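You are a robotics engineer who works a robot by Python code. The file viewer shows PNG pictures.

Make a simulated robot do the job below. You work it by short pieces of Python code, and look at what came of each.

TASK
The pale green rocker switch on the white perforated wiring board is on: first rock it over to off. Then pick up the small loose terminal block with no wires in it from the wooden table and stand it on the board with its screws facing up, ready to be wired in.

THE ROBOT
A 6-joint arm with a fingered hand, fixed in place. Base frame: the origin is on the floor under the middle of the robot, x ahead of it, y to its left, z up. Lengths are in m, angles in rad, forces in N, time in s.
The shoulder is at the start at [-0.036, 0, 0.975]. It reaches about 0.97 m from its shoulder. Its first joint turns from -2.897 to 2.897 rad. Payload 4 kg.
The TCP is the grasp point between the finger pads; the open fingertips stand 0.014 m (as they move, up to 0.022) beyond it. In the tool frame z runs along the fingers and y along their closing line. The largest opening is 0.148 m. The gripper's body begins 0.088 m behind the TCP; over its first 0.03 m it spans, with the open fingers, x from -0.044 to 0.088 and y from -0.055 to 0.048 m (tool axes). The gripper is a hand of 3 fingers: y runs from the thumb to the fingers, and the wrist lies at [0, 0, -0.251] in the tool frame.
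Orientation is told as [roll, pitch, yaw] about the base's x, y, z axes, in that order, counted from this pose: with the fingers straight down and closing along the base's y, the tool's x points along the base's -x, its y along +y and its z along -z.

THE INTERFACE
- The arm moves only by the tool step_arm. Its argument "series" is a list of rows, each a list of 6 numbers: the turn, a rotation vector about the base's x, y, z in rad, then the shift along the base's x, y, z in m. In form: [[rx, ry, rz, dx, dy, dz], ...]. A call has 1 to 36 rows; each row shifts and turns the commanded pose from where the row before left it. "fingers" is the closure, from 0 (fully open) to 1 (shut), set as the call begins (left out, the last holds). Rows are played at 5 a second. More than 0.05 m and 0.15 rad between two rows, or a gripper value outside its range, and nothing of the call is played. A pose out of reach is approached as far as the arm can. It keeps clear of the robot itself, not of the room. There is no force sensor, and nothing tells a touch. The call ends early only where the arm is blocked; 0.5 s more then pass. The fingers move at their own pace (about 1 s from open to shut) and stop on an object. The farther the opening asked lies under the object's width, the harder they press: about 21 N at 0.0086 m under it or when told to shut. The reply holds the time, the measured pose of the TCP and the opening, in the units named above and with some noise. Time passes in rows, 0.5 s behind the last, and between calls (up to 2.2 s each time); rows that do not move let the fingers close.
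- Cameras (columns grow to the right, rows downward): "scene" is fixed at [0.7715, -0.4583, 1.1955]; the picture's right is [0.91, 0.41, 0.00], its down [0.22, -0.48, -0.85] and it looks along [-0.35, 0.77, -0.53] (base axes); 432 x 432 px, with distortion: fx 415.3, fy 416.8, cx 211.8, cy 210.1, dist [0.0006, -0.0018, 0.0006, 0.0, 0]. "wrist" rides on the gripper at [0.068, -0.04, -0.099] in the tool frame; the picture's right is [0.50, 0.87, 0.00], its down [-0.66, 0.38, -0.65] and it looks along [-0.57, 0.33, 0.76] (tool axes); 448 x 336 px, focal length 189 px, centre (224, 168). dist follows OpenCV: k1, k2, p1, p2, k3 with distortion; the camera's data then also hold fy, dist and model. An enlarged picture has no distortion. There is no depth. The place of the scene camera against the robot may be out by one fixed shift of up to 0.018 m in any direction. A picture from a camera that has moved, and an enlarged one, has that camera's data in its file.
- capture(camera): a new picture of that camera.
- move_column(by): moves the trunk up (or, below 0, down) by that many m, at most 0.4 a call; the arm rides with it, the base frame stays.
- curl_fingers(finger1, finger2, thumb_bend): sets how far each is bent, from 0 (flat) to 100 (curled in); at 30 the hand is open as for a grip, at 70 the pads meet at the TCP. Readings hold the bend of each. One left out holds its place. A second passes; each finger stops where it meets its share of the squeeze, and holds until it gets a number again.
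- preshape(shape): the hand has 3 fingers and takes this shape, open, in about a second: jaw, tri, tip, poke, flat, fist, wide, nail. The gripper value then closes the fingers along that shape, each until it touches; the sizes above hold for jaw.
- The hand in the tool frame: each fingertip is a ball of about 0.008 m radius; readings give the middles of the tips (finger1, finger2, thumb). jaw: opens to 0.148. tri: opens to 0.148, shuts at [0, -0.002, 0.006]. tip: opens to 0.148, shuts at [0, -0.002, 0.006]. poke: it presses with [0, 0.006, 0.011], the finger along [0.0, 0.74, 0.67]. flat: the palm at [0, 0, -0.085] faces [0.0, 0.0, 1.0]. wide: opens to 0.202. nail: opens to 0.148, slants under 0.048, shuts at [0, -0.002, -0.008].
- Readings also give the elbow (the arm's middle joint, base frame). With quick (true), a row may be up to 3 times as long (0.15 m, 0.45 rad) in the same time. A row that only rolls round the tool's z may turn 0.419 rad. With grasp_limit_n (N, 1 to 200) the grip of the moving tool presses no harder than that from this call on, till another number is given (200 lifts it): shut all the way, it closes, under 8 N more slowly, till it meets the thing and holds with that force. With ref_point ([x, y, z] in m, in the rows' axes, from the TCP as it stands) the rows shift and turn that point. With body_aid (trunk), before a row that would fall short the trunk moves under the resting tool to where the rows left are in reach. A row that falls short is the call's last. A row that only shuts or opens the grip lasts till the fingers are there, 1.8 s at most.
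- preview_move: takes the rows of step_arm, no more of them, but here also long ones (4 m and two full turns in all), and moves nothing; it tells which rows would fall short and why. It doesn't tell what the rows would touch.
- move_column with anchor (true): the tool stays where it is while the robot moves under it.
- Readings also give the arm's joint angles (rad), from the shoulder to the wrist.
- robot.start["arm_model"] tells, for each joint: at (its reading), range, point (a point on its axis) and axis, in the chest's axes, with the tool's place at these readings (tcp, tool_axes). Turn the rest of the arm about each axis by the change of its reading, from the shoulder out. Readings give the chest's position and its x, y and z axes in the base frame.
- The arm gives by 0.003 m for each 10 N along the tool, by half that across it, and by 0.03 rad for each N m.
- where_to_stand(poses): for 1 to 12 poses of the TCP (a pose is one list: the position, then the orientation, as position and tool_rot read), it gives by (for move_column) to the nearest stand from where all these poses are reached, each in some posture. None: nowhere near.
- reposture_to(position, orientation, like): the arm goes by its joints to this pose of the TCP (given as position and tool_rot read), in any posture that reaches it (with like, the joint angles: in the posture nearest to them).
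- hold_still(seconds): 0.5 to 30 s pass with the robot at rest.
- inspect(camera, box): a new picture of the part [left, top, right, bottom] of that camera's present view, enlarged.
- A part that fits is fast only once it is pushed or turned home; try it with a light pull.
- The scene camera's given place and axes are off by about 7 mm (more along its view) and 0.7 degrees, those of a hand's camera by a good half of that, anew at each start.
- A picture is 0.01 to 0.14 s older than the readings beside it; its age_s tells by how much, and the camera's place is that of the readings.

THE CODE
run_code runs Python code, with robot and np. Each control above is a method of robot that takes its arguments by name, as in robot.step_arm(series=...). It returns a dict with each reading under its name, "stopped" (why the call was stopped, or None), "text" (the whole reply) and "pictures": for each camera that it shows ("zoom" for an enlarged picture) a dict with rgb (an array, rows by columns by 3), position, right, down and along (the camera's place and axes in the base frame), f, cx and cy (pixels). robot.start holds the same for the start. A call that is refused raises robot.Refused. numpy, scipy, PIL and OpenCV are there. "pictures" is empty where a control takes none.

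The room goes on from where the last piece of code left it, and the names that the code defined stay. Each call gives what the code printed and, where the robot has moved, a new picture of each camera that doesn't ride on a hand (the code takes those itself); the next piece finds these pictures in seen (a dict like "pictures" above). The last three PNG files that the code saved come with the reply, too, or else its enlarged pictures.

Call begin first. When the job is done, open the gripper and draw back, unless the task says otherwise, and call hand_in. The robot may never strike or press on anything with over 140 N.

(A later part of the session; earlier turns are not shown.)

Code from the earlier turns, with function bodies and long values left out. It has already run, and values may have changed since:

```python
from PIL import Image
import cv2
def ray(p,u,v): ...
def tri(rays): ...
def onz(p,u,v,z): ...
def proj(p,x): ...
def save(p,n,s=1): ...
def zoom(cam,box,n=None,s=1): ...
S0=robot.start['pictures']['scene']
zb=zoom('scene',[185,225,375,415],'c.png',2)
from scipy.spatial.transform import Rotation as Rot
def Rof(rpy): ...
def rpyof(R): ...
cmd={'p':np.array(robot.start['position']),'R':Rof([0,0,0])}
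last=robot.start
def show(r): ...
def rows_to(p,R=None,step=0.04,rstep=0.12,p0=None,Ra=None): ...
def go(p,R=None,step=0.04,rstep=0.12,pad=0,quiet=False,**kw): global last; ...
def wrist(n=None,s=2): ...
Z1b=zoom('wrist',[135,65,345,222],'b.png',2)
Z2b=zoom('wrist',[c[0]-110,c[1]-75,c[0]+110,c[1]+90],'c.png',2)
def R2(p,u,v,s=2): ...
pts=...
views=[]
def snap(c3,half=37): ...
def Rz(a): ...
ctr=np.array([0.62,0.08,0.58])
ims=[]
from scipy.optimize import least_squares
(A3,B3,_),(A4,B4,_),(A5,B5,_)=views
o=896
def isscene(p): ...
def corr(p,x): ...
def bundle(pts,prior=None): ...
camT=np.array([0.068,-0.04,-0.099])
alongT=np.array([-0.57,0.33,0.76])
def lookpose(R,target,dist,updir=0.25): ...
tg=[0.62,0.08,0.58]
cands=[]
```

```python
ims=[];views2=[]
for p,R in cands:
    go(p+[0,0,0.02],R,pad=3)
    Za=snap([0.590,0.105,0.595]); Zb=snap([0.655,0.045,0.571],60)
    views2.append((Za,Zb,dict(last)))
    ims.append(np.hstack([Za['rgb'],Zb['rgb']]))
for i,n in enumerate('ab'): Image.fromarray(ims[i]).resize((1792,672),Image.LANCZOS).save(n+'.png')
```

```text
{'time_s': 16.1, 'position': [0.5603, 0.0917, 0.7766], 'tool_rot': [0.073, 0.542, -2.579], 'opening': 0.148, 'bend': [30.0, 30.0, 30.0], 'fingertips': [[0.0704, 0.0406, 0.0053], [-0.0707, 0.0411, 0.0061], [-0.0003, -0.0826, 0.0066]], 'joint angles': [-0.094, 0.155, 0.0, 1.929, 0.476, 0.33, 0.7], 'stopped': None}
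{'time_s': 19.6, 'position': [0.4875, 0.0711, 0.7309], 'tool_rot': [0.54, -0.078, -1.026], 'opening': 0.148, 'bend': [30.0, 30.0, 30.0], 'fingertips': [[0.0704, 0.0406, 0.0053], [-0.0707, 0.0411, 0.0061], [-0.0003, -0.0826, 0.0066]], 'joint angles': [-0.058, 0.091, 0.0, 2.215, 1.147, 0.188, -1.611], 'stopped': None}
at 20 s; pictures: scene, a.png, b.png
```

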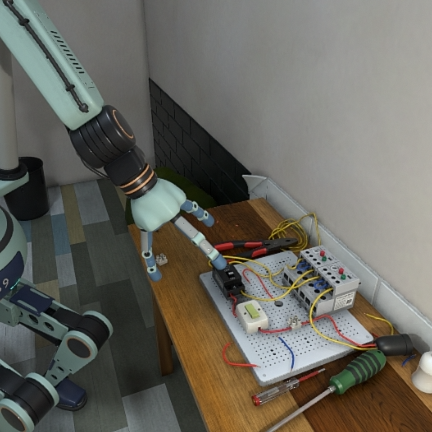

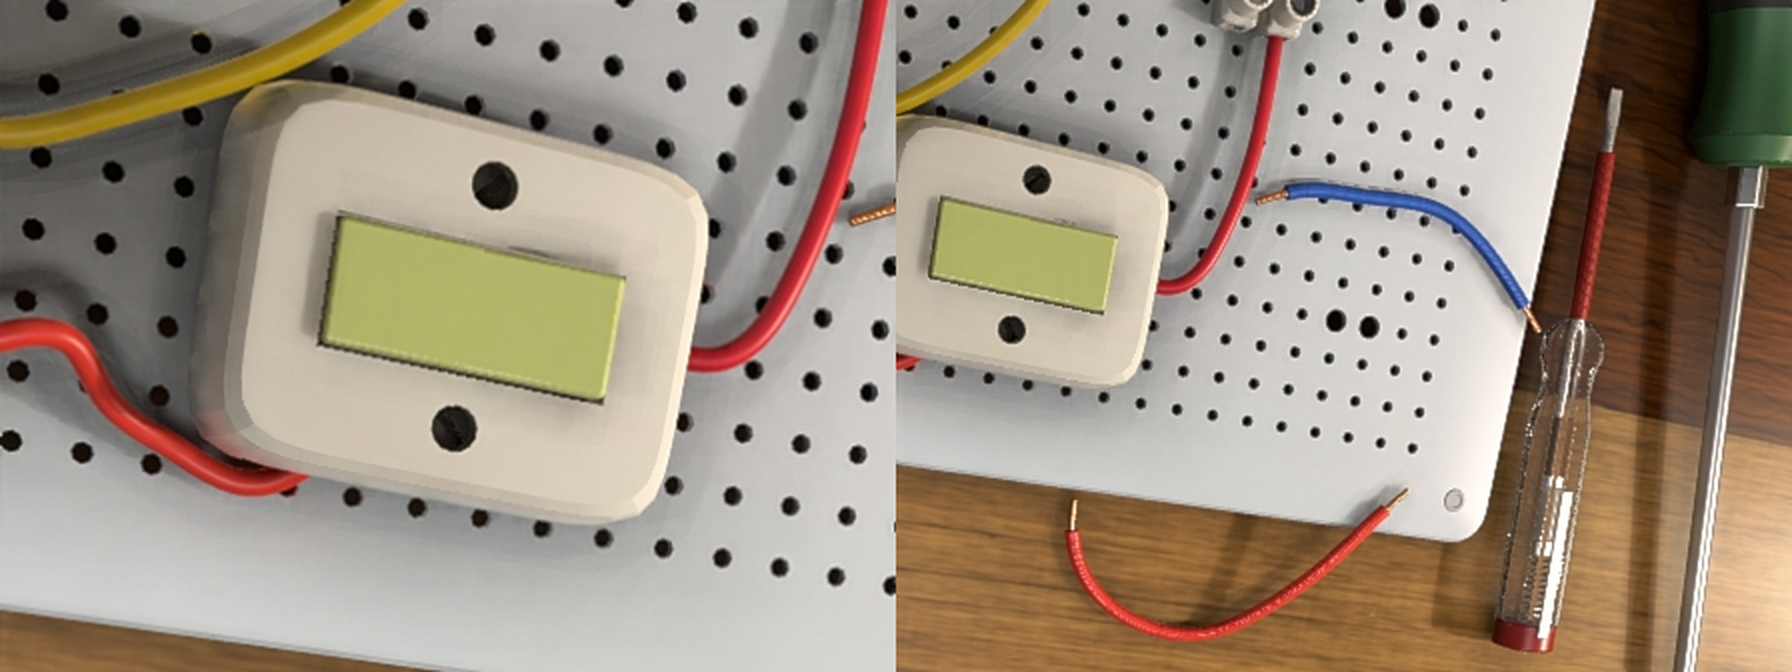

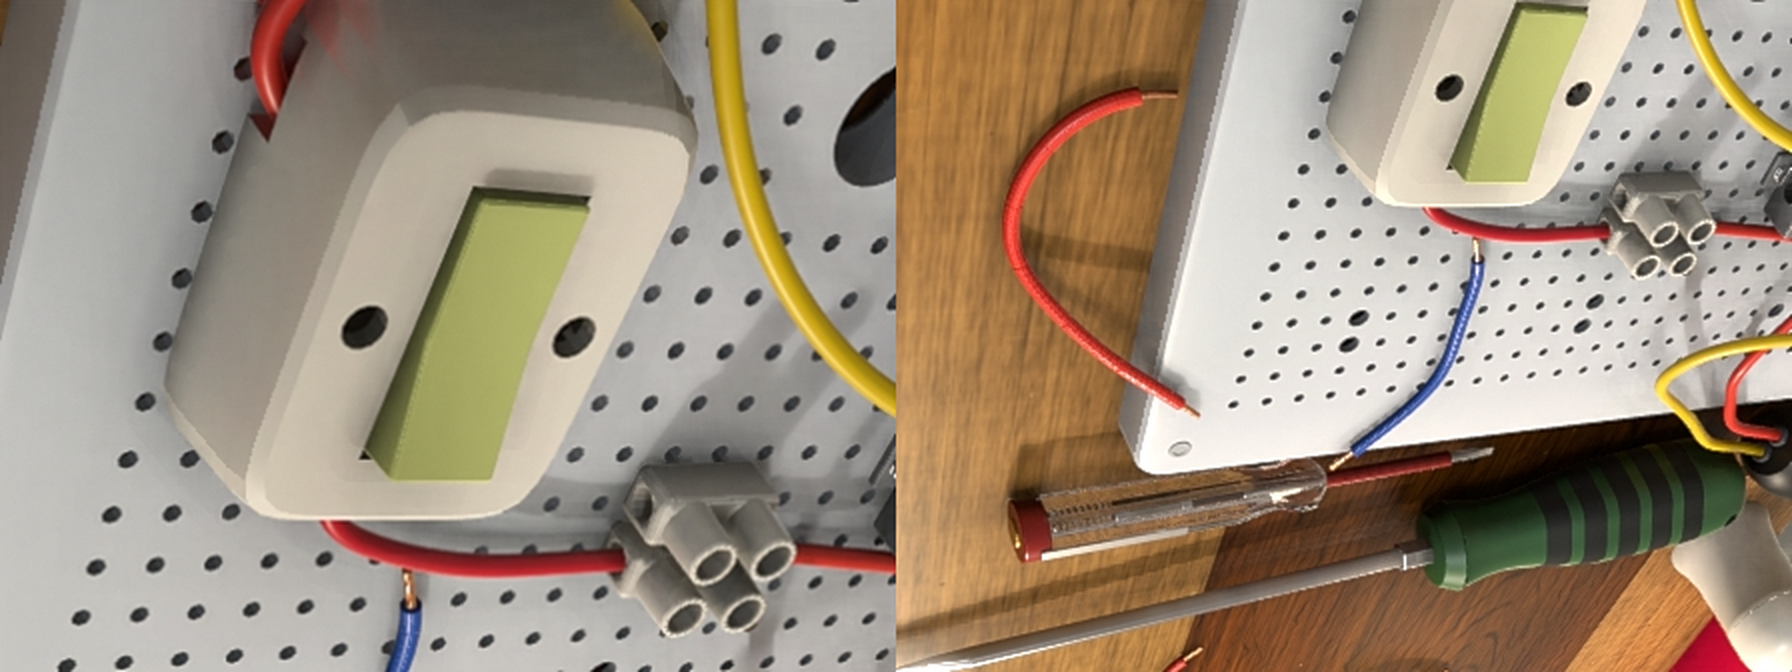

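```python
(A6,B6,_),(A7,B7,_)=views2
pts['holeA']+= [(A6,453,428),(A7,364,327)]
pts['holeB']+= [(A6,495,185),(A7,574,336)]
pts['rk_hi_near']+=[(A6,602,398),(A7,390,478)]
pts['rk_hi_far']+=[(A6,624,279),(A7,492,478)]
pts['bscrew1']+=[(B6,1454-o,499),(B7,1180-o,449)]
pts['h1']+=[(B6,1369-o,326),(B7,1349-o,344)]
pts['h2']+=[(B6,1336-o,320),(B7,1358-o,317)]
pts['h3']+=[(B6,1429-o,15),(B7,1582-o,326)]
cw,cs,X=bundle(pts)
go([0.55,0.07,0.76],Rof([0,0,-0.6]))
r=robot.preshape(shape='poke');print(r['text'])
W=wrist('a.png')
z=zoom('scene',[160,150,330,320],'b.png',2)
```

```text
rms 0.36047844779291954 wrist [-0.003   0.0025  0.0012 -0.0003  0.0055  0.0062] [0.0009 0.0012 0.0024 0.0029 0.0033 0.0038] scene [-0.0082  0.0046  0.0031  0.0073 -0.0028  0.0072]
holeA [0.5813 0.095  0.5963] [0.0005 0.0004 0.0014]
holeB [0.6029 0.1163 0.5963] [0.0005 0.0005 0.0014]
rk_hi_near [0.5985 0.0885 0.6023] [0.0004 0.0004 0.0014]
rk_hi_far [0.6088 0.0989 0.6025] [0.0004 0.0004 0.0014]
rk_lo_near [0.5739 0.1126 0.5989] [0.0006 0.0006 0.0015]
rk_lo_far [0.5844 0.123  0.5987] [0.0005 0.0006 0.0015]
bscrew1 [ 0.6543 -0.0066  0.5739] [0.0007 0.0009 0.0015]
bscrew2 [0.8066 0.1518 0.5741] [0.002  0.0016 0.0022]
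bscrew3 [0.6037 0.3435 0.5755] [0.0014 0.0036 0.0028]
h1 [0.6572 0.0436 0.574 ] [0.0006 0.0006 0.0015]
h2 [0.6507 0.0497 0.5738] [0.0006 0.0005 0.0015]
h3 [0.7065 0.0952 0.5742] [0.0009 0.0006 0.0016]
{'time_s': 21.4, 'position': [0.5495, 0.0691, 0.7594], 'tool_rot': [-0.002, 0.0, -0.601], 'opening': 0.148, 'bend': [30.0, 30.0, 30.0], 'fingertips': [[0.0704, 0.0406, 0.0053], [-0.0707, 0.0411, 0.0061], [-0.0003, -0.0826, 0.0066]], 'joint angles': [-0.134, 0.386, 0.0, 1.466, -0.038, 1.047, -0.819], 'stopped': None}
time_s: 23.0
position: [0.5495, 0.0691, 0.7593]
tool_rot: [-0.001, -0.002, -0.601]
opening: 0.0
shape: poke
bend: [77.0, 78.0, 90.0]
fingertips: [[0.0143, 0.0089, -0.0292], [-0.0157, 0.0079, -0.0286], [0.0006, 0.0041, 0.005]]
joint angles: [-0.134, 0.386, 0.0, 1.468, -0.038, 1.045, -0.819]
elbow: [0.2324, 0.0262, 1.1495]
trunk travel left (down, up): [-0.025, 0.292]
chest position: [-0.0452, -0.0009, 0.8776]
chest axes: [[0.9702, 0.0, -0.2423], [0.0, 1.0, 0.0], [0.2423, 0.0, 0.9702]]
at 23 s; pictures: scene, a.png, b.png
```

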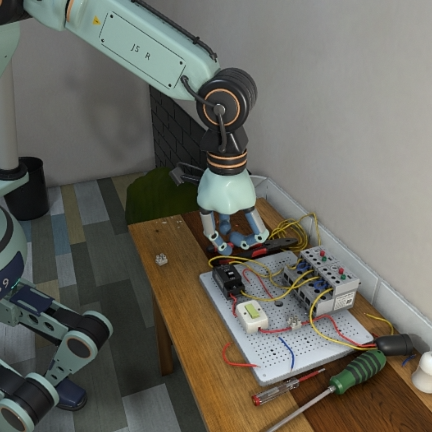

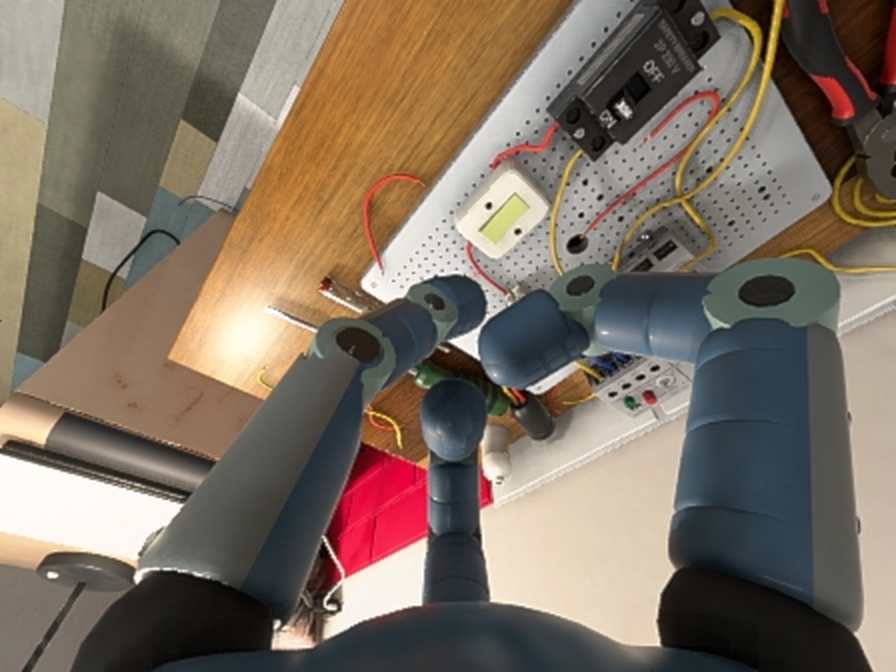

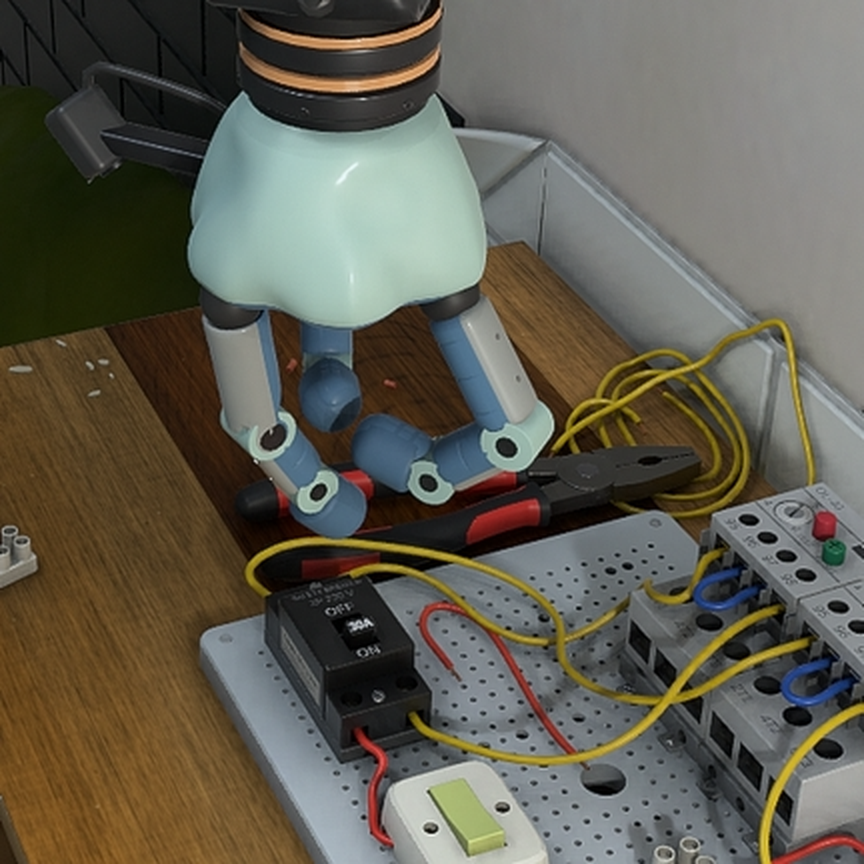

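```python
def C(p): return corr(p,cs if isscene(p) else cw)
def RC(p,u,v,s=2): return R2(C(p),u,v,s)
def T(*obs):
    x,e=tri([RC(*q) for q in obs]); return x,np.array(e)
U=np.array([1,-1,0])/2**.5; V=np.array([1,1,0])/2**.5
sw=(X['holeA']+X['holeB'])/2
def uv(x): return np.array([(x-sw)@U,(x-sw)@V,x[2]])
poly=np.array([(262,308),(290,325),(330,337),(370,342),(410,337),(450,315),(480,287),(505,260),(540,230),(583,206)],float)
dense=np.vstack([np.linspace(poly[i],poly[i+1],20) for i in range(len(poly)-1)])
for q in [(620,324),(560,333),(500,357),(455,388),(427,430),(417,480),(421,540)]:
    best=min((T((Z2b,*q),(zb,*d)) for d in dense),key=lambda t:t[1][0]); print(q,uv(best[0]),best[1])
print('30A',uv(T((Z1b,657,277),(Z2b,743,352),(zb,209,218))[0]))
print('brk screw',uv(T((Z1b,578,263),(Z2b,668,309),(zb,231,286))[0]))
Rt=Rof(r['tool_rot']);pt=np.array(r['position'])
for n,a,b in [('f2 distal',(580,286),(428,484)),('f2 knuckle',(768,290),(506,446)),('th distal',(433,301),(318,492)),('th knuckle',(358,345),(272,437))]:
    x,e=T((W,*a),(z,*b)); print(n,Rt.T@(x-pt),e)
```

```text
(620, 324) [-0.071   0.0145  0.5777] [0.0001 0.0001]
(560, 333) [-0.0427  0.0178  0.5903] [0. 0.]
(500, 357) [-0.02    0.028   0.6001] [0.0001 0.0001]
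(455, 388) [-0.0054  0.0406  0.6078] [0. 0.]
(427, 430) [0.0008 0.0573 0.6147] [0.0001 0.0001]
(417, 480) [-0.0007  0.076   0.6225] [0.0002 0.0002]
(421, 540) [-0.0103  0.101   0.63  ] [0.0001 0.0001]
30A [-0.0907 -0.0061  0.6233]
brk screw [-0.0695 -0.005   0.6008]
f2 distal [0.0184 0.0512 0.0254] [0.0026 0.0026]
f2 knuckle [0.0529 0.1213 0.0426] [0.0099 0.0099]
th distal [ 0.0021 -0.0069 -0.0049] [0.0022 0.0022]
th knuckle [ 0.0011 -0.0257 -0.0351] [0.0025 0.0025]
at 23 s; pictures: none, as the robot has not moved
```

```python
def goto(p,R=None,tol=0.0007,n=2,**kw):
    p=np.array(p,float)
    off=cmd['p']-np.array(last['position']); off=np.clip(off,-0.003,0.003)
    r=go(p+off,R,pad=1,quiet=True,**kw)
    for i in range(n):
        e=p-np.array(r['position'])
        if np.linalg.norm(e)<tol or r['stopped']: break
        r=go(cmd['p']+np.clip(e,-.003,.003),pad=1,quiet=True)
    show(r); return r
Rp=Rof([0,0,-0.785])
P=np.array([0.6000,0.0971,0.6015])
tipT=np.array([0.0006,0.0035,0.0135])
goto(P-Rp@tipT+[0,0,0.07],Rp)
goto(P-Rp@tipT+[0,0,0.012],step=0.015)
Wz=zoom('wrist',[170,110,290,200],'a.png',2)
z=zoom('scene',[210,265,300,355],'b.png',2)
print(proj(C(Wz),P)*2,proj(C(z),P)*2)
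tip=np.array(last['position'])+Rof(last['tool_rot'])@np.array(last['fingertips'][2])
print(tip,proj(C(Wz),tip)*2,proj(C(z),tip)*2)
```

```text
{'time_s': 25.2, 'position': [0.5987, 0.0931, 0.6843], 'tool_rot': [0.005, -0.002, -0.781], 'opening': 0.0, 'bend': [78.0, 78.0, 89.0], 'fingertips': [[0.0169, 0.0099, -0.0324], [-0.016, 0.0104, -0.0325], [-0.0003, -0.0002, 0.0053]], 'joint angles': [-0.159, 0.611, 0.0, 1.279, -0.042, 1.005, -0.613], 'stopped': None}
{'time_s': 27.6, 'position': [0.5981, 0.0952, 0.6256], 'tool_rot': [0.005, -0.002, -0.781], 'opening': 0.0, 'bend': [78.0, 78.0, 89.0], 'fingertips': [[0.0169, 0.0099, -0.0324], [-0.016, 0.0104, -0.0325], [-0.0003, -0.0002, 0.0053]], 'joint angles': [-0.157, 0.696, 0.0, 1.299, -0.045, 0.902, -0.609], 'stopped': None}
[445.3428 201.3758] [426.5478 464.6517]
[0.5982 0.0949 0.6203] [424.2269 298.4972] [418.5845 400.9962]
at 28 s; pictures: scene, a.png, b.png
```

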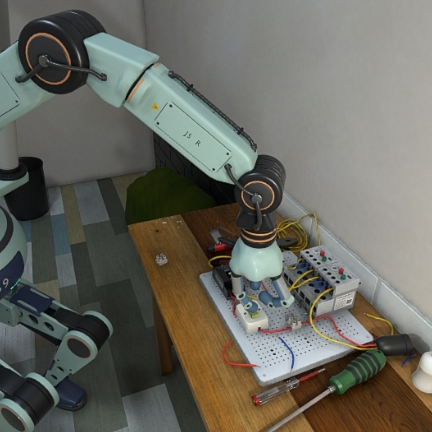

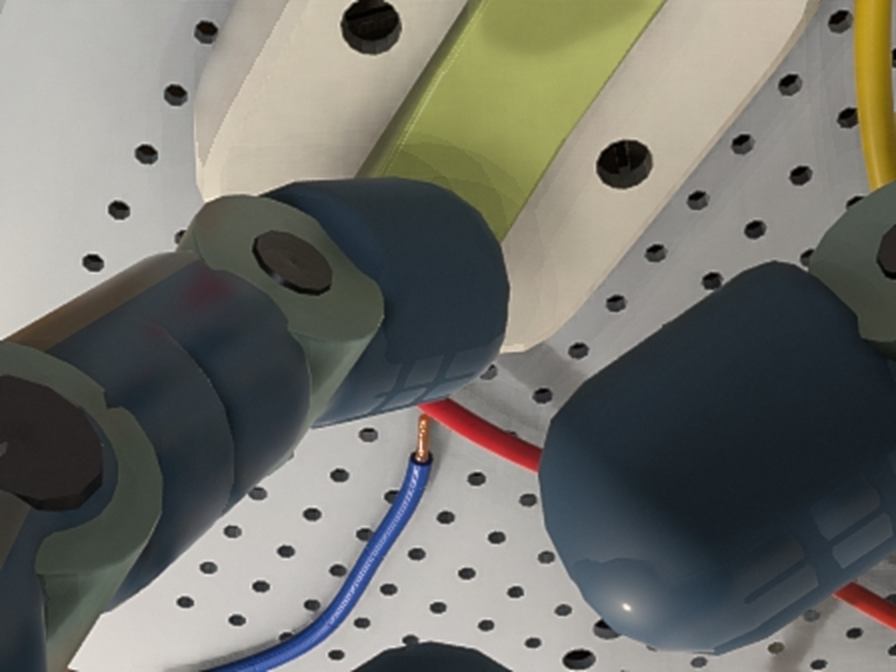

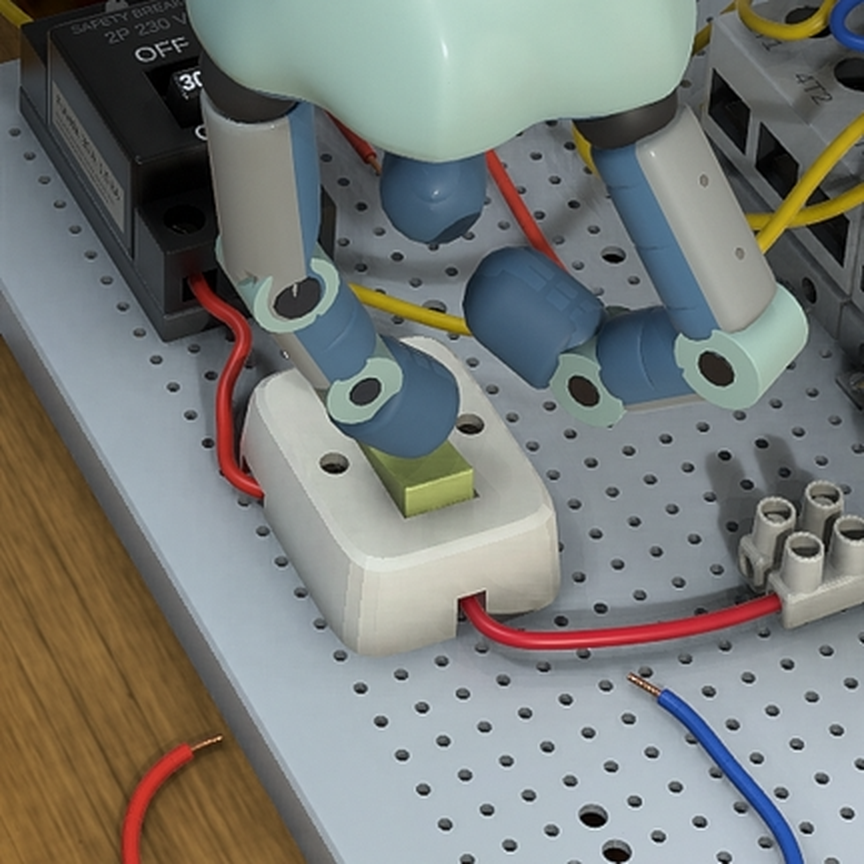

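```python
P=np.array([0.6000,0.0971,0.6015])+0.001*U+0.001*V
goto([P[0],P[1],0.6185],step=0.01)
z1=zoom('scene',[220,280,292,352])
goto([P[0],P[1],0.6150],step=0.002,n=0)
z2=zoom('scene',[220,280,292,352])
Image.fromarray(np.hstack([z1['rgb'],z2['rgb']])).resize((1728,864),Image.LANCZOS).save('a.png')
Wz=zoom('wrist',[170,80,290,170],'b.png',2)
```

```text
{'time_s': 29.3, 'position': [0.6019, 0.0957, 0.6198], 'tool_rot': [0.005, -0.002, -0.781], 'opening': 0.0, 'bend': [78.0, 78.0, 89.0], 'fingertips': [[0.0169, 0.0099, -0.0324], [-0.016, 0.0104, -0.0325], [-0.0003, -0.0002, 0.0053]], 'joint angles': [-0.157, 0.717, 0.0, 1.279, -0.045, 0.901, -0.609], 'stopped': None}
{'time_s': 30.1, 'position': [0.6007, 0.0969, 0.6153], 'tool_rot': [0.003, -0.002, -0.781], 'opening': 0.0, 'bend': [78.0, 78.0, 90.0], 'fingertips': [[0.0169, 0.0099, -0.0324], [-0.016, 0.0104, -0.0325], [-0.0003, -0.0002, 0.0053]], 'joint angles': [-0.161, 0.723, 0.0, 1.283, -0.047, 0.892, -0.604], 'stopped': None}
at 30 s; pictures: scene, a.png, b.png
```

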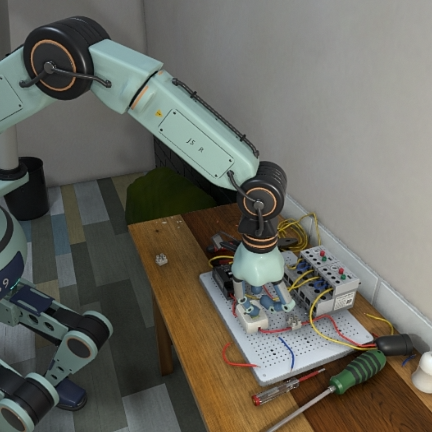

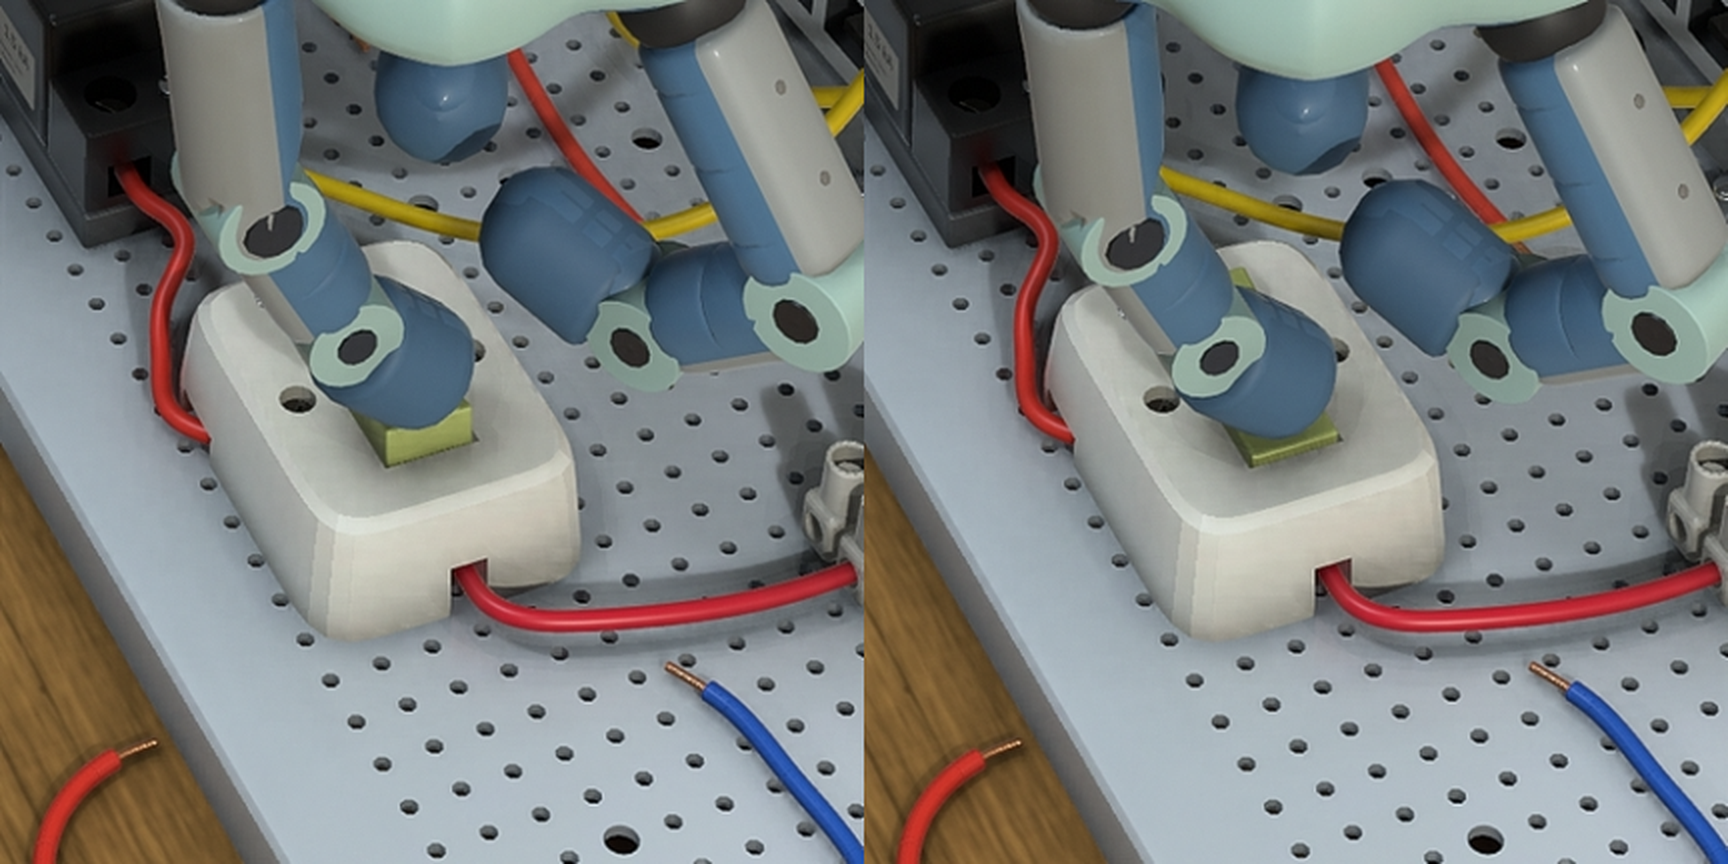

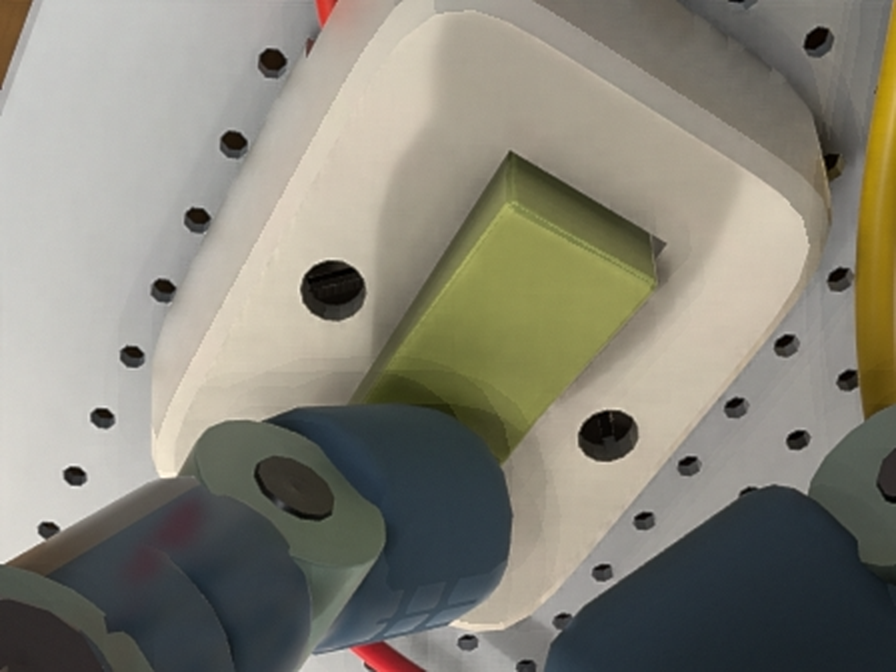

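```python
go(cmd['p']+[0,0,0.02],step=0.01,quiet=True)
go(cmd['p']+[0,0,0.10],step=0.04)
z=zoom('scene',[220,285,292,357],'a.png',2)
r=robot.preshape(shape='nail');print(r['text'])
W=wrist('b.png')
```

```text
{'time_s': 32.2, 'position': [0.5994, 0.0949, 0.7343], 'tool_rot': [0.0, -0.002, -0.783], 'opening': 0.0, 'bend': [78.0, 78.0, 89.0], 'fingertips': [[0.0169, 0.0099, -0.0324], [-0.016, 0.0104, -0.0325], [-0.0003, -0.0002, 0.0053]], 'joint angles': [-0.166, 0.559, 0.0, 1.225, -0.044, 1.115, -0.609], 'stopped': None}
time_s: 33.1
position: [0.5993, 0.0949, 0.7339]
tool_rot: [0.0, -0.002, -0.783]
opening: 0.1458
shape: nail
bend: [32.0, 32.0, 31.0]
fingertips: [[0.0686, 0.0392, 0.0068], [-0.068, 0.0402, 0.0072], [-0.0006, -0.0808, 0.0069]]
joint angles: [-0.166, 0.56, 0.0, 1.225, -0.044, 1.117, -0.609]
elbow: [0.2788, 0.0372, 1.1026]
trunk travel left (down, up): [-0.025, 0.292]
chest position: [-0.0452, -0.0009, 0.8776]
chest axes: [[0.9702, 0.0, -0.2423], [0.0, 1.0, 0.0], [0.2423, 0.0, 0.9702]]
at 33 s; pictures: scene, a.png, b.png
```

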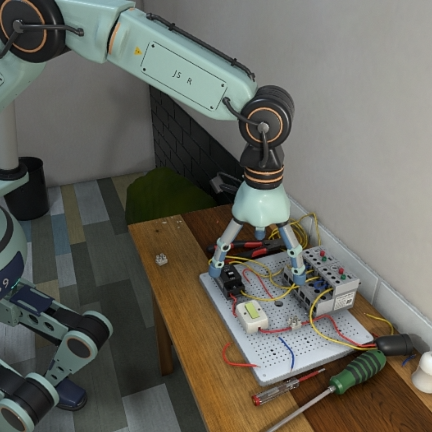

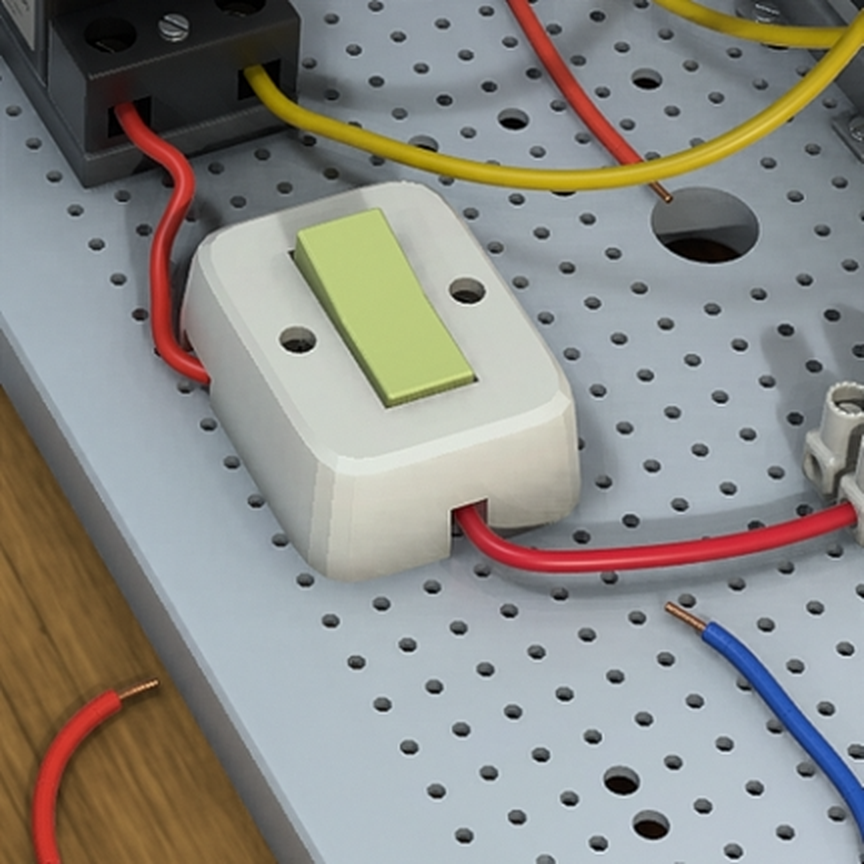

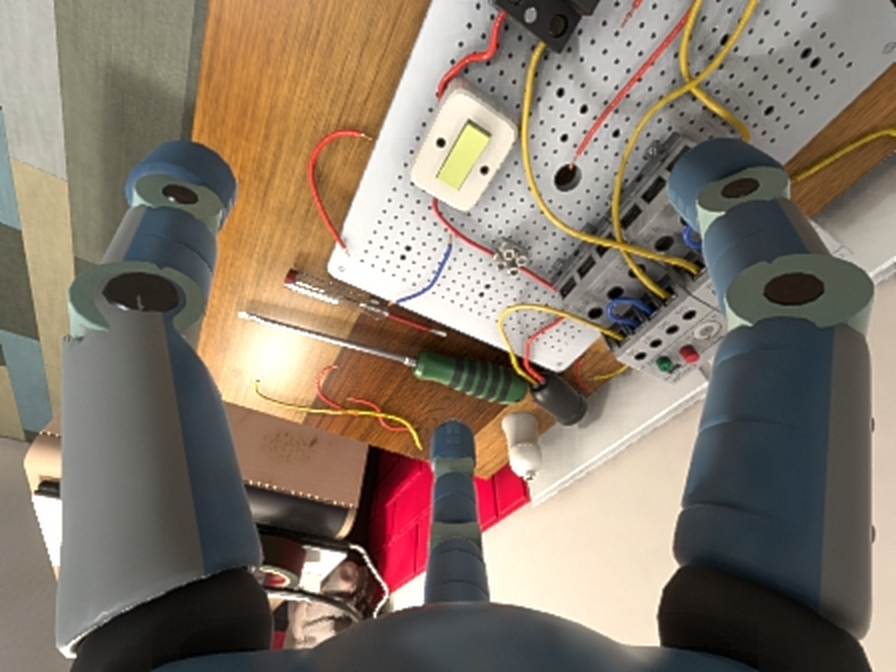

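```python
B=np.array([0.335,0.20,0.572])
bv=[]
for yaw in (-0.785,0.6):
    off=Rz(yaw)@np.array([-0.02,-0.012,0])
    go([B[0]+off[0],B[1]+off[1],0.73 if not bv else 0.66],Rof([0,0,yaw]),pad=2)
    if not bv: go([B[0]+off[0],B[1]+off[1],0.66],pad=2)
    bv.append(snap(B,37))
save(bv[0],'a.png',2);save(bv[1],'b.png',2)
zB=zoom('scene',[125,225,197,297],'c.png',2)
```

```text
{'time_s': 35.2, 'position': [0.3133, 0.2043, 0.7316], 'tool_rot': [0.001, -0.004, -0.783], 'opening': 0.1475, 'bend': [30.0, 30.0, 30.0], 'fingertips': [[0.0705, 0.0415, 0.006], [-0.0707, 0.0404, 0.0065], [-0.0005, -0.0822, 0.0056]], 'joint angles': [-0.613, 0.058, 0.0, 2.178, -0.216, 0.716, -0.026], 'stopped': None}
{'time_s': 36.1, 'position': [0.3136, 0.2025, 0.6597], 'tool_rot': [-0.002, 0.0, -0.783], 'opening': 0.1475, 'bend': [30.0, 30.0, 30.0], 'fingertips': [[0.0705, 0.0415, 0.006], [-0.0707, 0.0404, 0.0065], [-0.0005, -0.0822, 0.0056]], 'joint angles': [-0.581, 0.216, 0.0, 2.218, -0.269, 0.52, 0.014], 'stopped': None}
{'time_s': 39.0, 'position': [0.3251, 0.1787, 0.6592], 'tool_rot': [-0.001, -0.002, 0.601], 'opening': 0.1475, 'bend': [30.0, 30.0, 30.0], 'fingertips': [[0.0705, 0.0415, 0.006], [-0.0707, 0.0404, 0.0065], [-0.0005, -0.0822, 0.0056]], 'joint angles': [-0.51, 0.204, 0.0, 2.229, -0.248, 0.506, -1.456], 'stopped': None}
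at 39 s; pictures: scene, a.png, b.png, c.png
```

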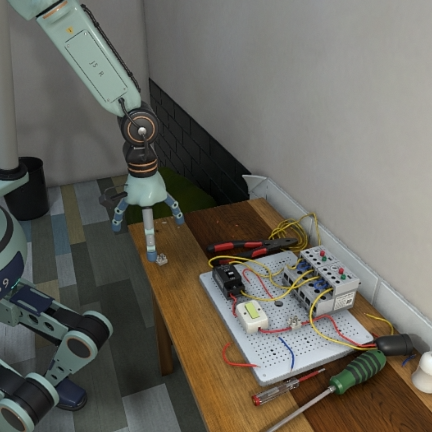

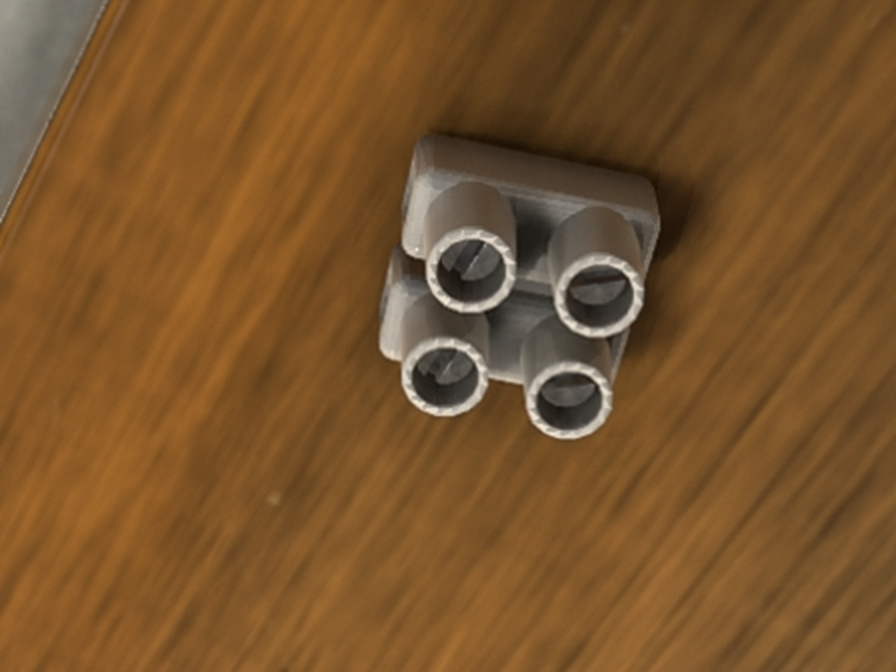

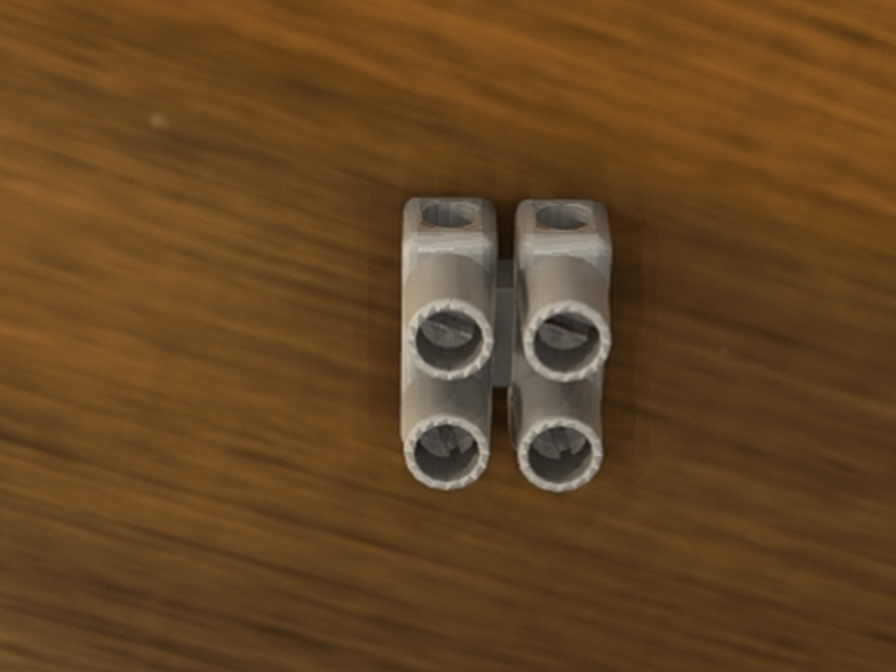

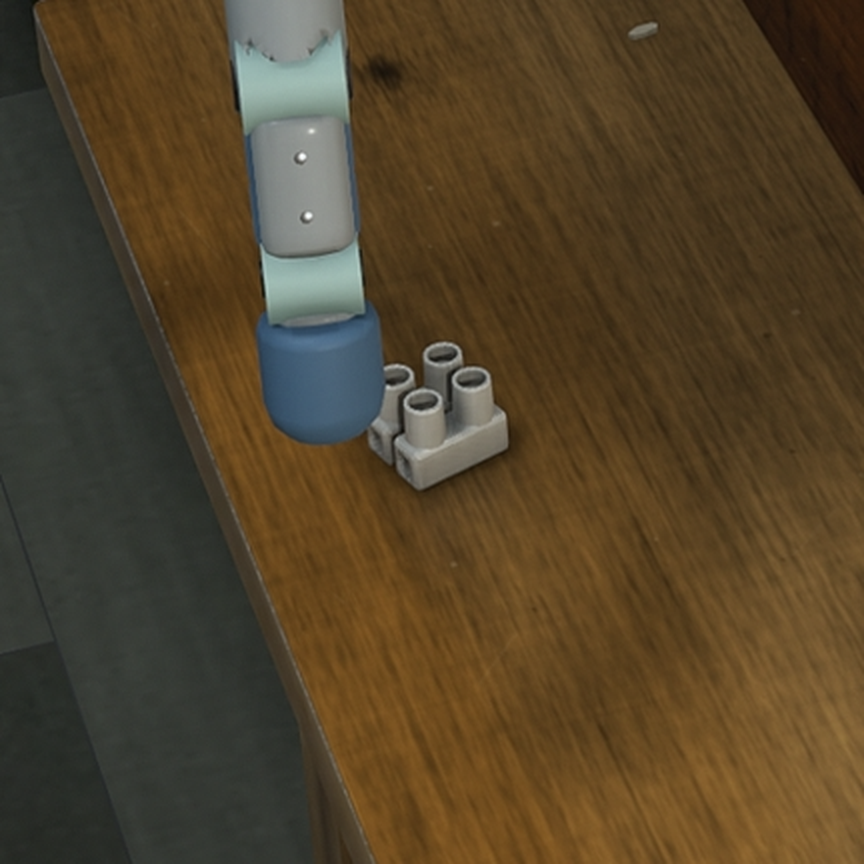

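```python
b1,b2=bv
bp={'t--':[(b1,470,270),(b2,566,340),(zB,395,375)],
't-+':[(b1,598,295),(b2,559,454),(zB,442,353)],
't+-':[(b1,444,376),(b2,450,338),(zB,424,400)],
't++':[(b1,568,400),(b2,446,452),(zB,471,378)],
'speck':[(b1,273,498),(b2,157,121),(zB,453,564)]}
for k,v in bp.items(): print(k,T(*v[:2]),T(*v))
allp=dict(pts);allp.update(bp)
cw,cs,X=bundle(allp)
tw=np.array([X[k] for k in ('t--','t-+','t+-','t++')]);Bc=tw.mean(0)
Ld=(tw[1]-tw[0]+tw[3]-tw[2])/2; Wd=(tw[2]-tw[0]+tw[3]-tw[1])/2
print(Bc,Ld,np.linalg.norm(Ld),np.arctan2(Ld[1],Ld[0]),Wd,np.linalg.norm(Wd),np.arctan2(Wd[1],Wd[0]))
zt=X['speck'][2]
def onzc(p,u,v,z,s=2):
    o,d=RC(p,u,v,s);return o+d*(z-o[2])/d[2]
Lh=Ld/np.linalg.norm(Ld);Wh=Wd/np.linalg.norm(Wd)
for q in [(b1,422,133),(b1,654,180),(b2,404,198),(b2,609,201),(zB,419,490),(zB,508,446)]:
    x=onzc(*q,zt)-Bc; print(x@Lh,x@Wh)
```

```text
t-- (array([0.3268, 0.2021, 0.5801]), array([0.0001, 0.0001])) (array([0.3256, 0.2011, 0.5813]), array([0.0012, 0.0011, 0.0021]))
t-+ (array([0.3319, 0.2121, 0.5802]), array([0.0002, 0.0002])) (array([0.3306, 0.211 , 0.5814]), array([0.0012, 0.0012, 0.0022]))
t+- (array([0.3358, 0.1974, 0.5802]), array([0.0001, 0.0001])) (array([0.3346, 0.1965, 0.5812]), array([0.0011, 0.001 , 0.002 ]))
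t++ (array([0.341 , 0.2075, 0.5803]), array([0.0001, 0.0001])) (array([0.3397, 0.2064, 0.5814]), array([0.0012, 0.0011, 0.0021]))
speck (array([0.354 , 0.1752, 0.5623]), array([0.0002, 0.0002])) (array([0.3528, 0.1743, 0.563 ]), array([0.0012, 0.0013, 0.0024]))
rms 0.3372910310811992 wrist [-0.0025  0.0019  0.0025 -0.0012  0.003   0.0104] [0.0008 0.0011 0.0019 0.0028 0.0029 0.0029] scene [-0.0131  0.0082  0.01    0.0101  0.0048  0.0081]
holeA [0.5816 0.0952 0.5966] [0.0004 0.0004 0.0013]
holeB [0.6032 0.1163 0.5966] [0.0004 0.0004 0.0013]
rk_hi_near [0.5986 0.0886 0.6026] [0.0004 0.0004 0.0013]
rk_hi_far [0.609  0.099  0.6028] [0.0004 0.0004 0.0013]
rk_lo_near [0.5744 0.1128 0.5991] [0.0004 0.0005 0.0014]
rk_lo_far [0.5848 0.1231 0.5989] [0.0004 0.0006 0.0014]
bscrew1 [ 0.6536 -0.006   0.5744] [0.0006 0.0007 0.0015]
bscrew2 [0.8055 0.1503 0.5751] [0.0018 0.0014 0.0021]
bscrew3 [0.6053 0.3429 0.5758] [0.0011 0.0034 0.0028]
h1 [0.6568 0.0438 0.5745] [0.0006 0.0005 0.0015]
h2 [0.6504 0.0499 0.5743] [0.0006 0.0005 0.0015]
h3 [0.706  0.0948 0.5749] [0.0008 0.0005 0.0015]
t-- [0.3266 0.2021 0.5799] [0.0007 0.0007 0.0018]
t-+ [0.3317 0.2121 0.58  ] [0.0007 0.0007 0.0018]
t+- [0.3356 0.1974 0.5799] [0.0007 0.0007 0.0018]
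t++ [0.3408 0.2074 0.58  ] [0.0007 0.0007 0.0018]
speck [0.3536 0.1753 0.562 ] [0.0007 0.0007 0.0018]
[0.3337 0.2047 0.5799] [0.0052 0.01   0.0001] 0.011217160936078161 1.0934594747933857 [ 0.009  -0.0047  0.    ] 0.010168757774643261 -0.47665298340991424
-0.010290611209461557 -0.008459625669923154
0.011211365048639618 -0.008510549328559993
-0.009933201844651633 0.00920171279816512
-0.010023722067334958 -0.009534835470983929
-0.01027080246211098 0.008340677781803363
0.010908655324814739 0.00796269496332972
at 39 s; pictures: none, as the robot has not moved
```

```python
sw=(X['holeA']+X['holeB'])/2
def rect(p,z,u0,u1,v0,v1,res=0.00025):
    q=C(p)
    uu,vv=np.meshgrid(np.arange(u0,u1,res),np.arange(v1,v0,-res))
    Pw=sw[None,None]*[1,1,0]+uu[...,None]*U+vv[...,None]*V+[0,0,z]
    d=Pw-q['position'];zz=d@q['along']
    mx=q['cx']+q['f']*(d@q['right'])/zz;my=q['cy']+q.get('fy',q['f'])*(d@q['down'])/zz
    im=cv2.remap(p['rgb'],mx.astype('f4'),my.astype('f4'),cv2.INTER_CUBIC).copy()
    for a in np.arange(np.ceil(u0/.02)*.02,u1,.02):
        x=int((a-u0)/res);cv2.line(im,(x,0),(x,12),(255,255,0),1);cv2.putText(im,'%d'%round(a*1000),(x-8,26),0,.45,(255,255,0),1)
    for b in np.arange(np.ceil(v0/.02)*.02,v1,.02):
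        y=int((v1-b)/res);cv2.line(im,(0,y),(12,y),(255,255,0),1);cv2.putText(im,'%d'%round(b*1000),(14,y+4),0,.45,(255,255,0),1)
    return im
Image.fromarray(rect(B4,0.5745,-0.02,0.18,-0.09,0.12)).save('a.png')
yawg=np.arctan2(Ld[1],Ld[0])   # tool x along the block's length
print(yawg)
go([Bc[0],Bc[1],0.66],Rof([0,0,yawg]))
ims=[]
for sh in ('nail','tip','jaw'):
    if sh!='nail': robot.preshape(shape=sh)
    r=robot.step_arm(series=[[0]*6]*4,fingers=0.76); print(sh,r['opening'],r['bend'],r['fingertips'])
    ims.append(zoom('scene',[115,175,205,265])['rgb'])
Image.fromarray(np.hstack(ims)).resize((1728,576),Image.LANCZOS).save('b.png')
```

```text
1.0934594747933857
{'time_s': 40.5, 'position': [0.3332, 0.2057, 0.6594], 'tool_rot': [-0.003, 0.002, 1.091], 'opening': 0.1475, 'bend': [30.0, 30.0, 30.0], 'fingertips': [[0.0705, 0.0415, 0.006], [-0.0707, 0.0404, 0.0065], [-0.0005, -0.0822, 0.0056]], 'joint angles': [-0.56, 0.246, 0.0, 2.162, -0.258, 0.539, -1.892], 'stopped': None}
nail 0.0347 [65.0, 65.0, 54.0] [[0.0222, 0.0129, -0.0077], [-0.0222, 0.013, -0.0072], [-0.0001, -0.0259, -0.0083]]
tip 0.0355 [61.0, 61.0, 61.0] [[0.022, 0.0128, 0.0063], [-0.0221, 0.0126, 0.0062], [0.0005, -0.0265, 0.006]]
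jaw 0.0361 [61.0, 60.0, 60.0] [[0.0216, 0.013, 0.0063], [-0.0215, 0.0125, 0.0059], [0.0003, -0.0257, 0.0066]]
at 51 s; pictures: scene, a.png, b.png
```

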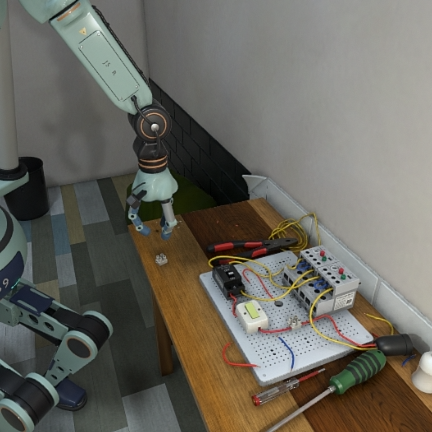

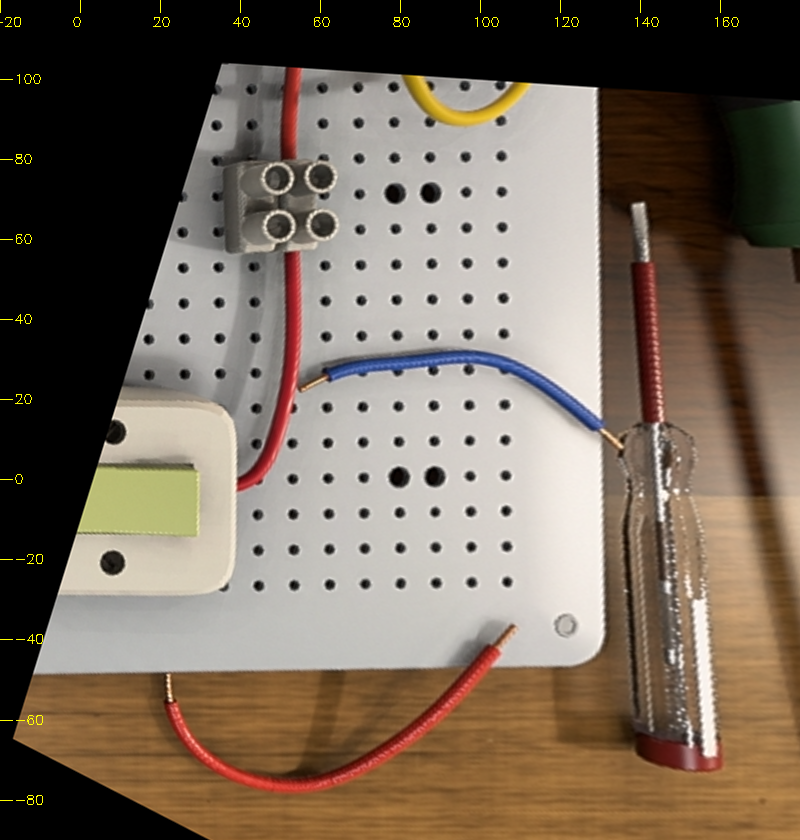

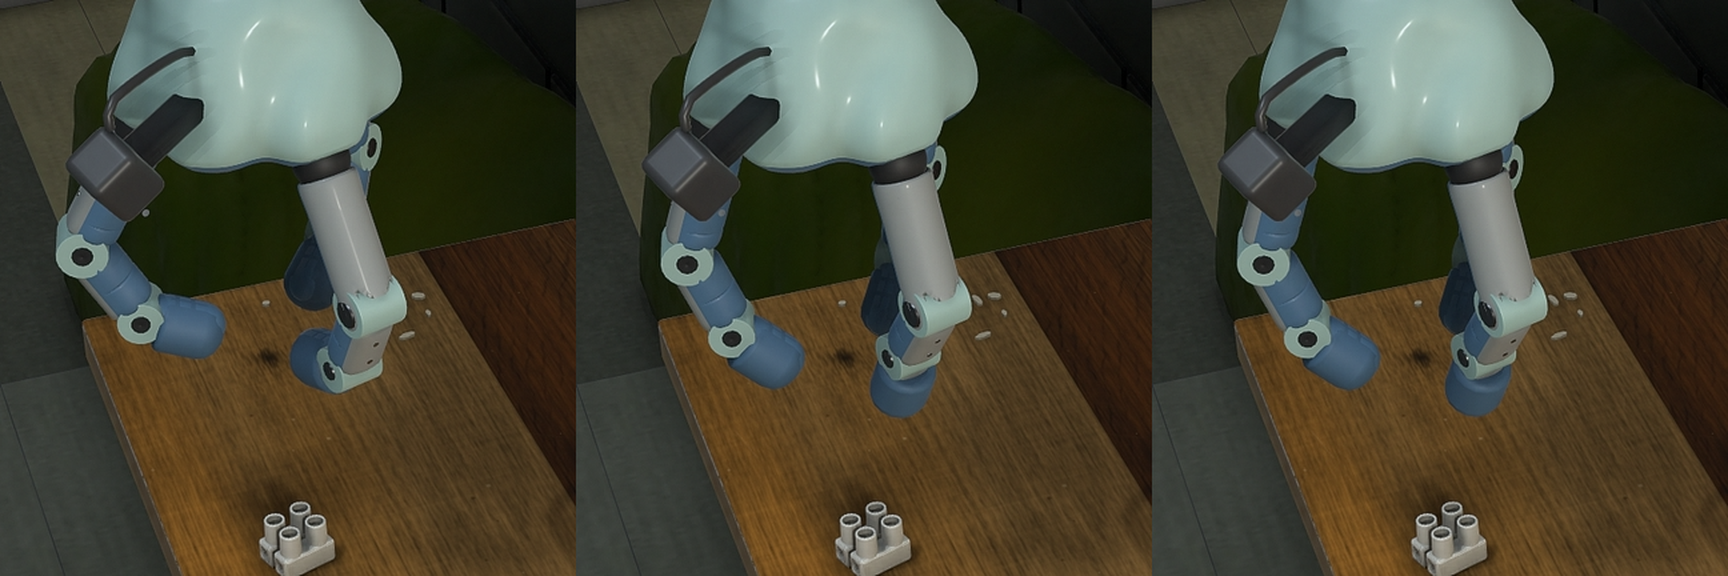

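```python
Rg=Rof([0,0,yawg]); G=Bc+0.0027*Rg[:,1]
r=robot.step_arm(series=[[0]*6]*2,fingers=0.71)
goto([G[0],G[1],0.603],Rg,step=0.02)
Wz=zoom('wrist',[150,100,300,212],'a.png',2)
z=zoom('scene',[125,215,197,287],'b.png',2)
for k in ('t--','t-+','t+-','t++'): print(k,proj(C(Wz),X[k])*2)
Rt=Rof(last['tool_rot']);pt=np.array(last['position'])
for t in last['fingertips']: print(proj(C(Wz),pt+Rt@t)*2,proj(C(z),pt+Rt@t)*2)
```

```text
{'time_s': 54.0, 'position': [0.3306, 0.207, 0.6021], 'tool_rot': [0.0, 0.002, 1.088], 'opening': 0.043, 'bend': [59.0, 58.0, 58.0], 'fingertips': [[0.0249, 0.0161, 0.0054], [-0.025, 0.015, 0.0046], [-0.0002, -0.0298, 0.0065]], 'joint angles': [-0.548, 0.38, 0.0, 2.173, -0.339, 0.398, -1.812], 'stopped': None}
t-- [493.0457 204.9029]
t-+ [447.845 272.586]
t+- [420.3106 168.7717]
t++ [376.6776 239.2414]
[711.7545 213.3612] [265.4159 426.7058]
[463.422  503.3325] [483.5413 331.3604]
[217.0748 201.2398] [504.2335 494.2273]
at 54 s; pictures: scene, a.png, b.png
```

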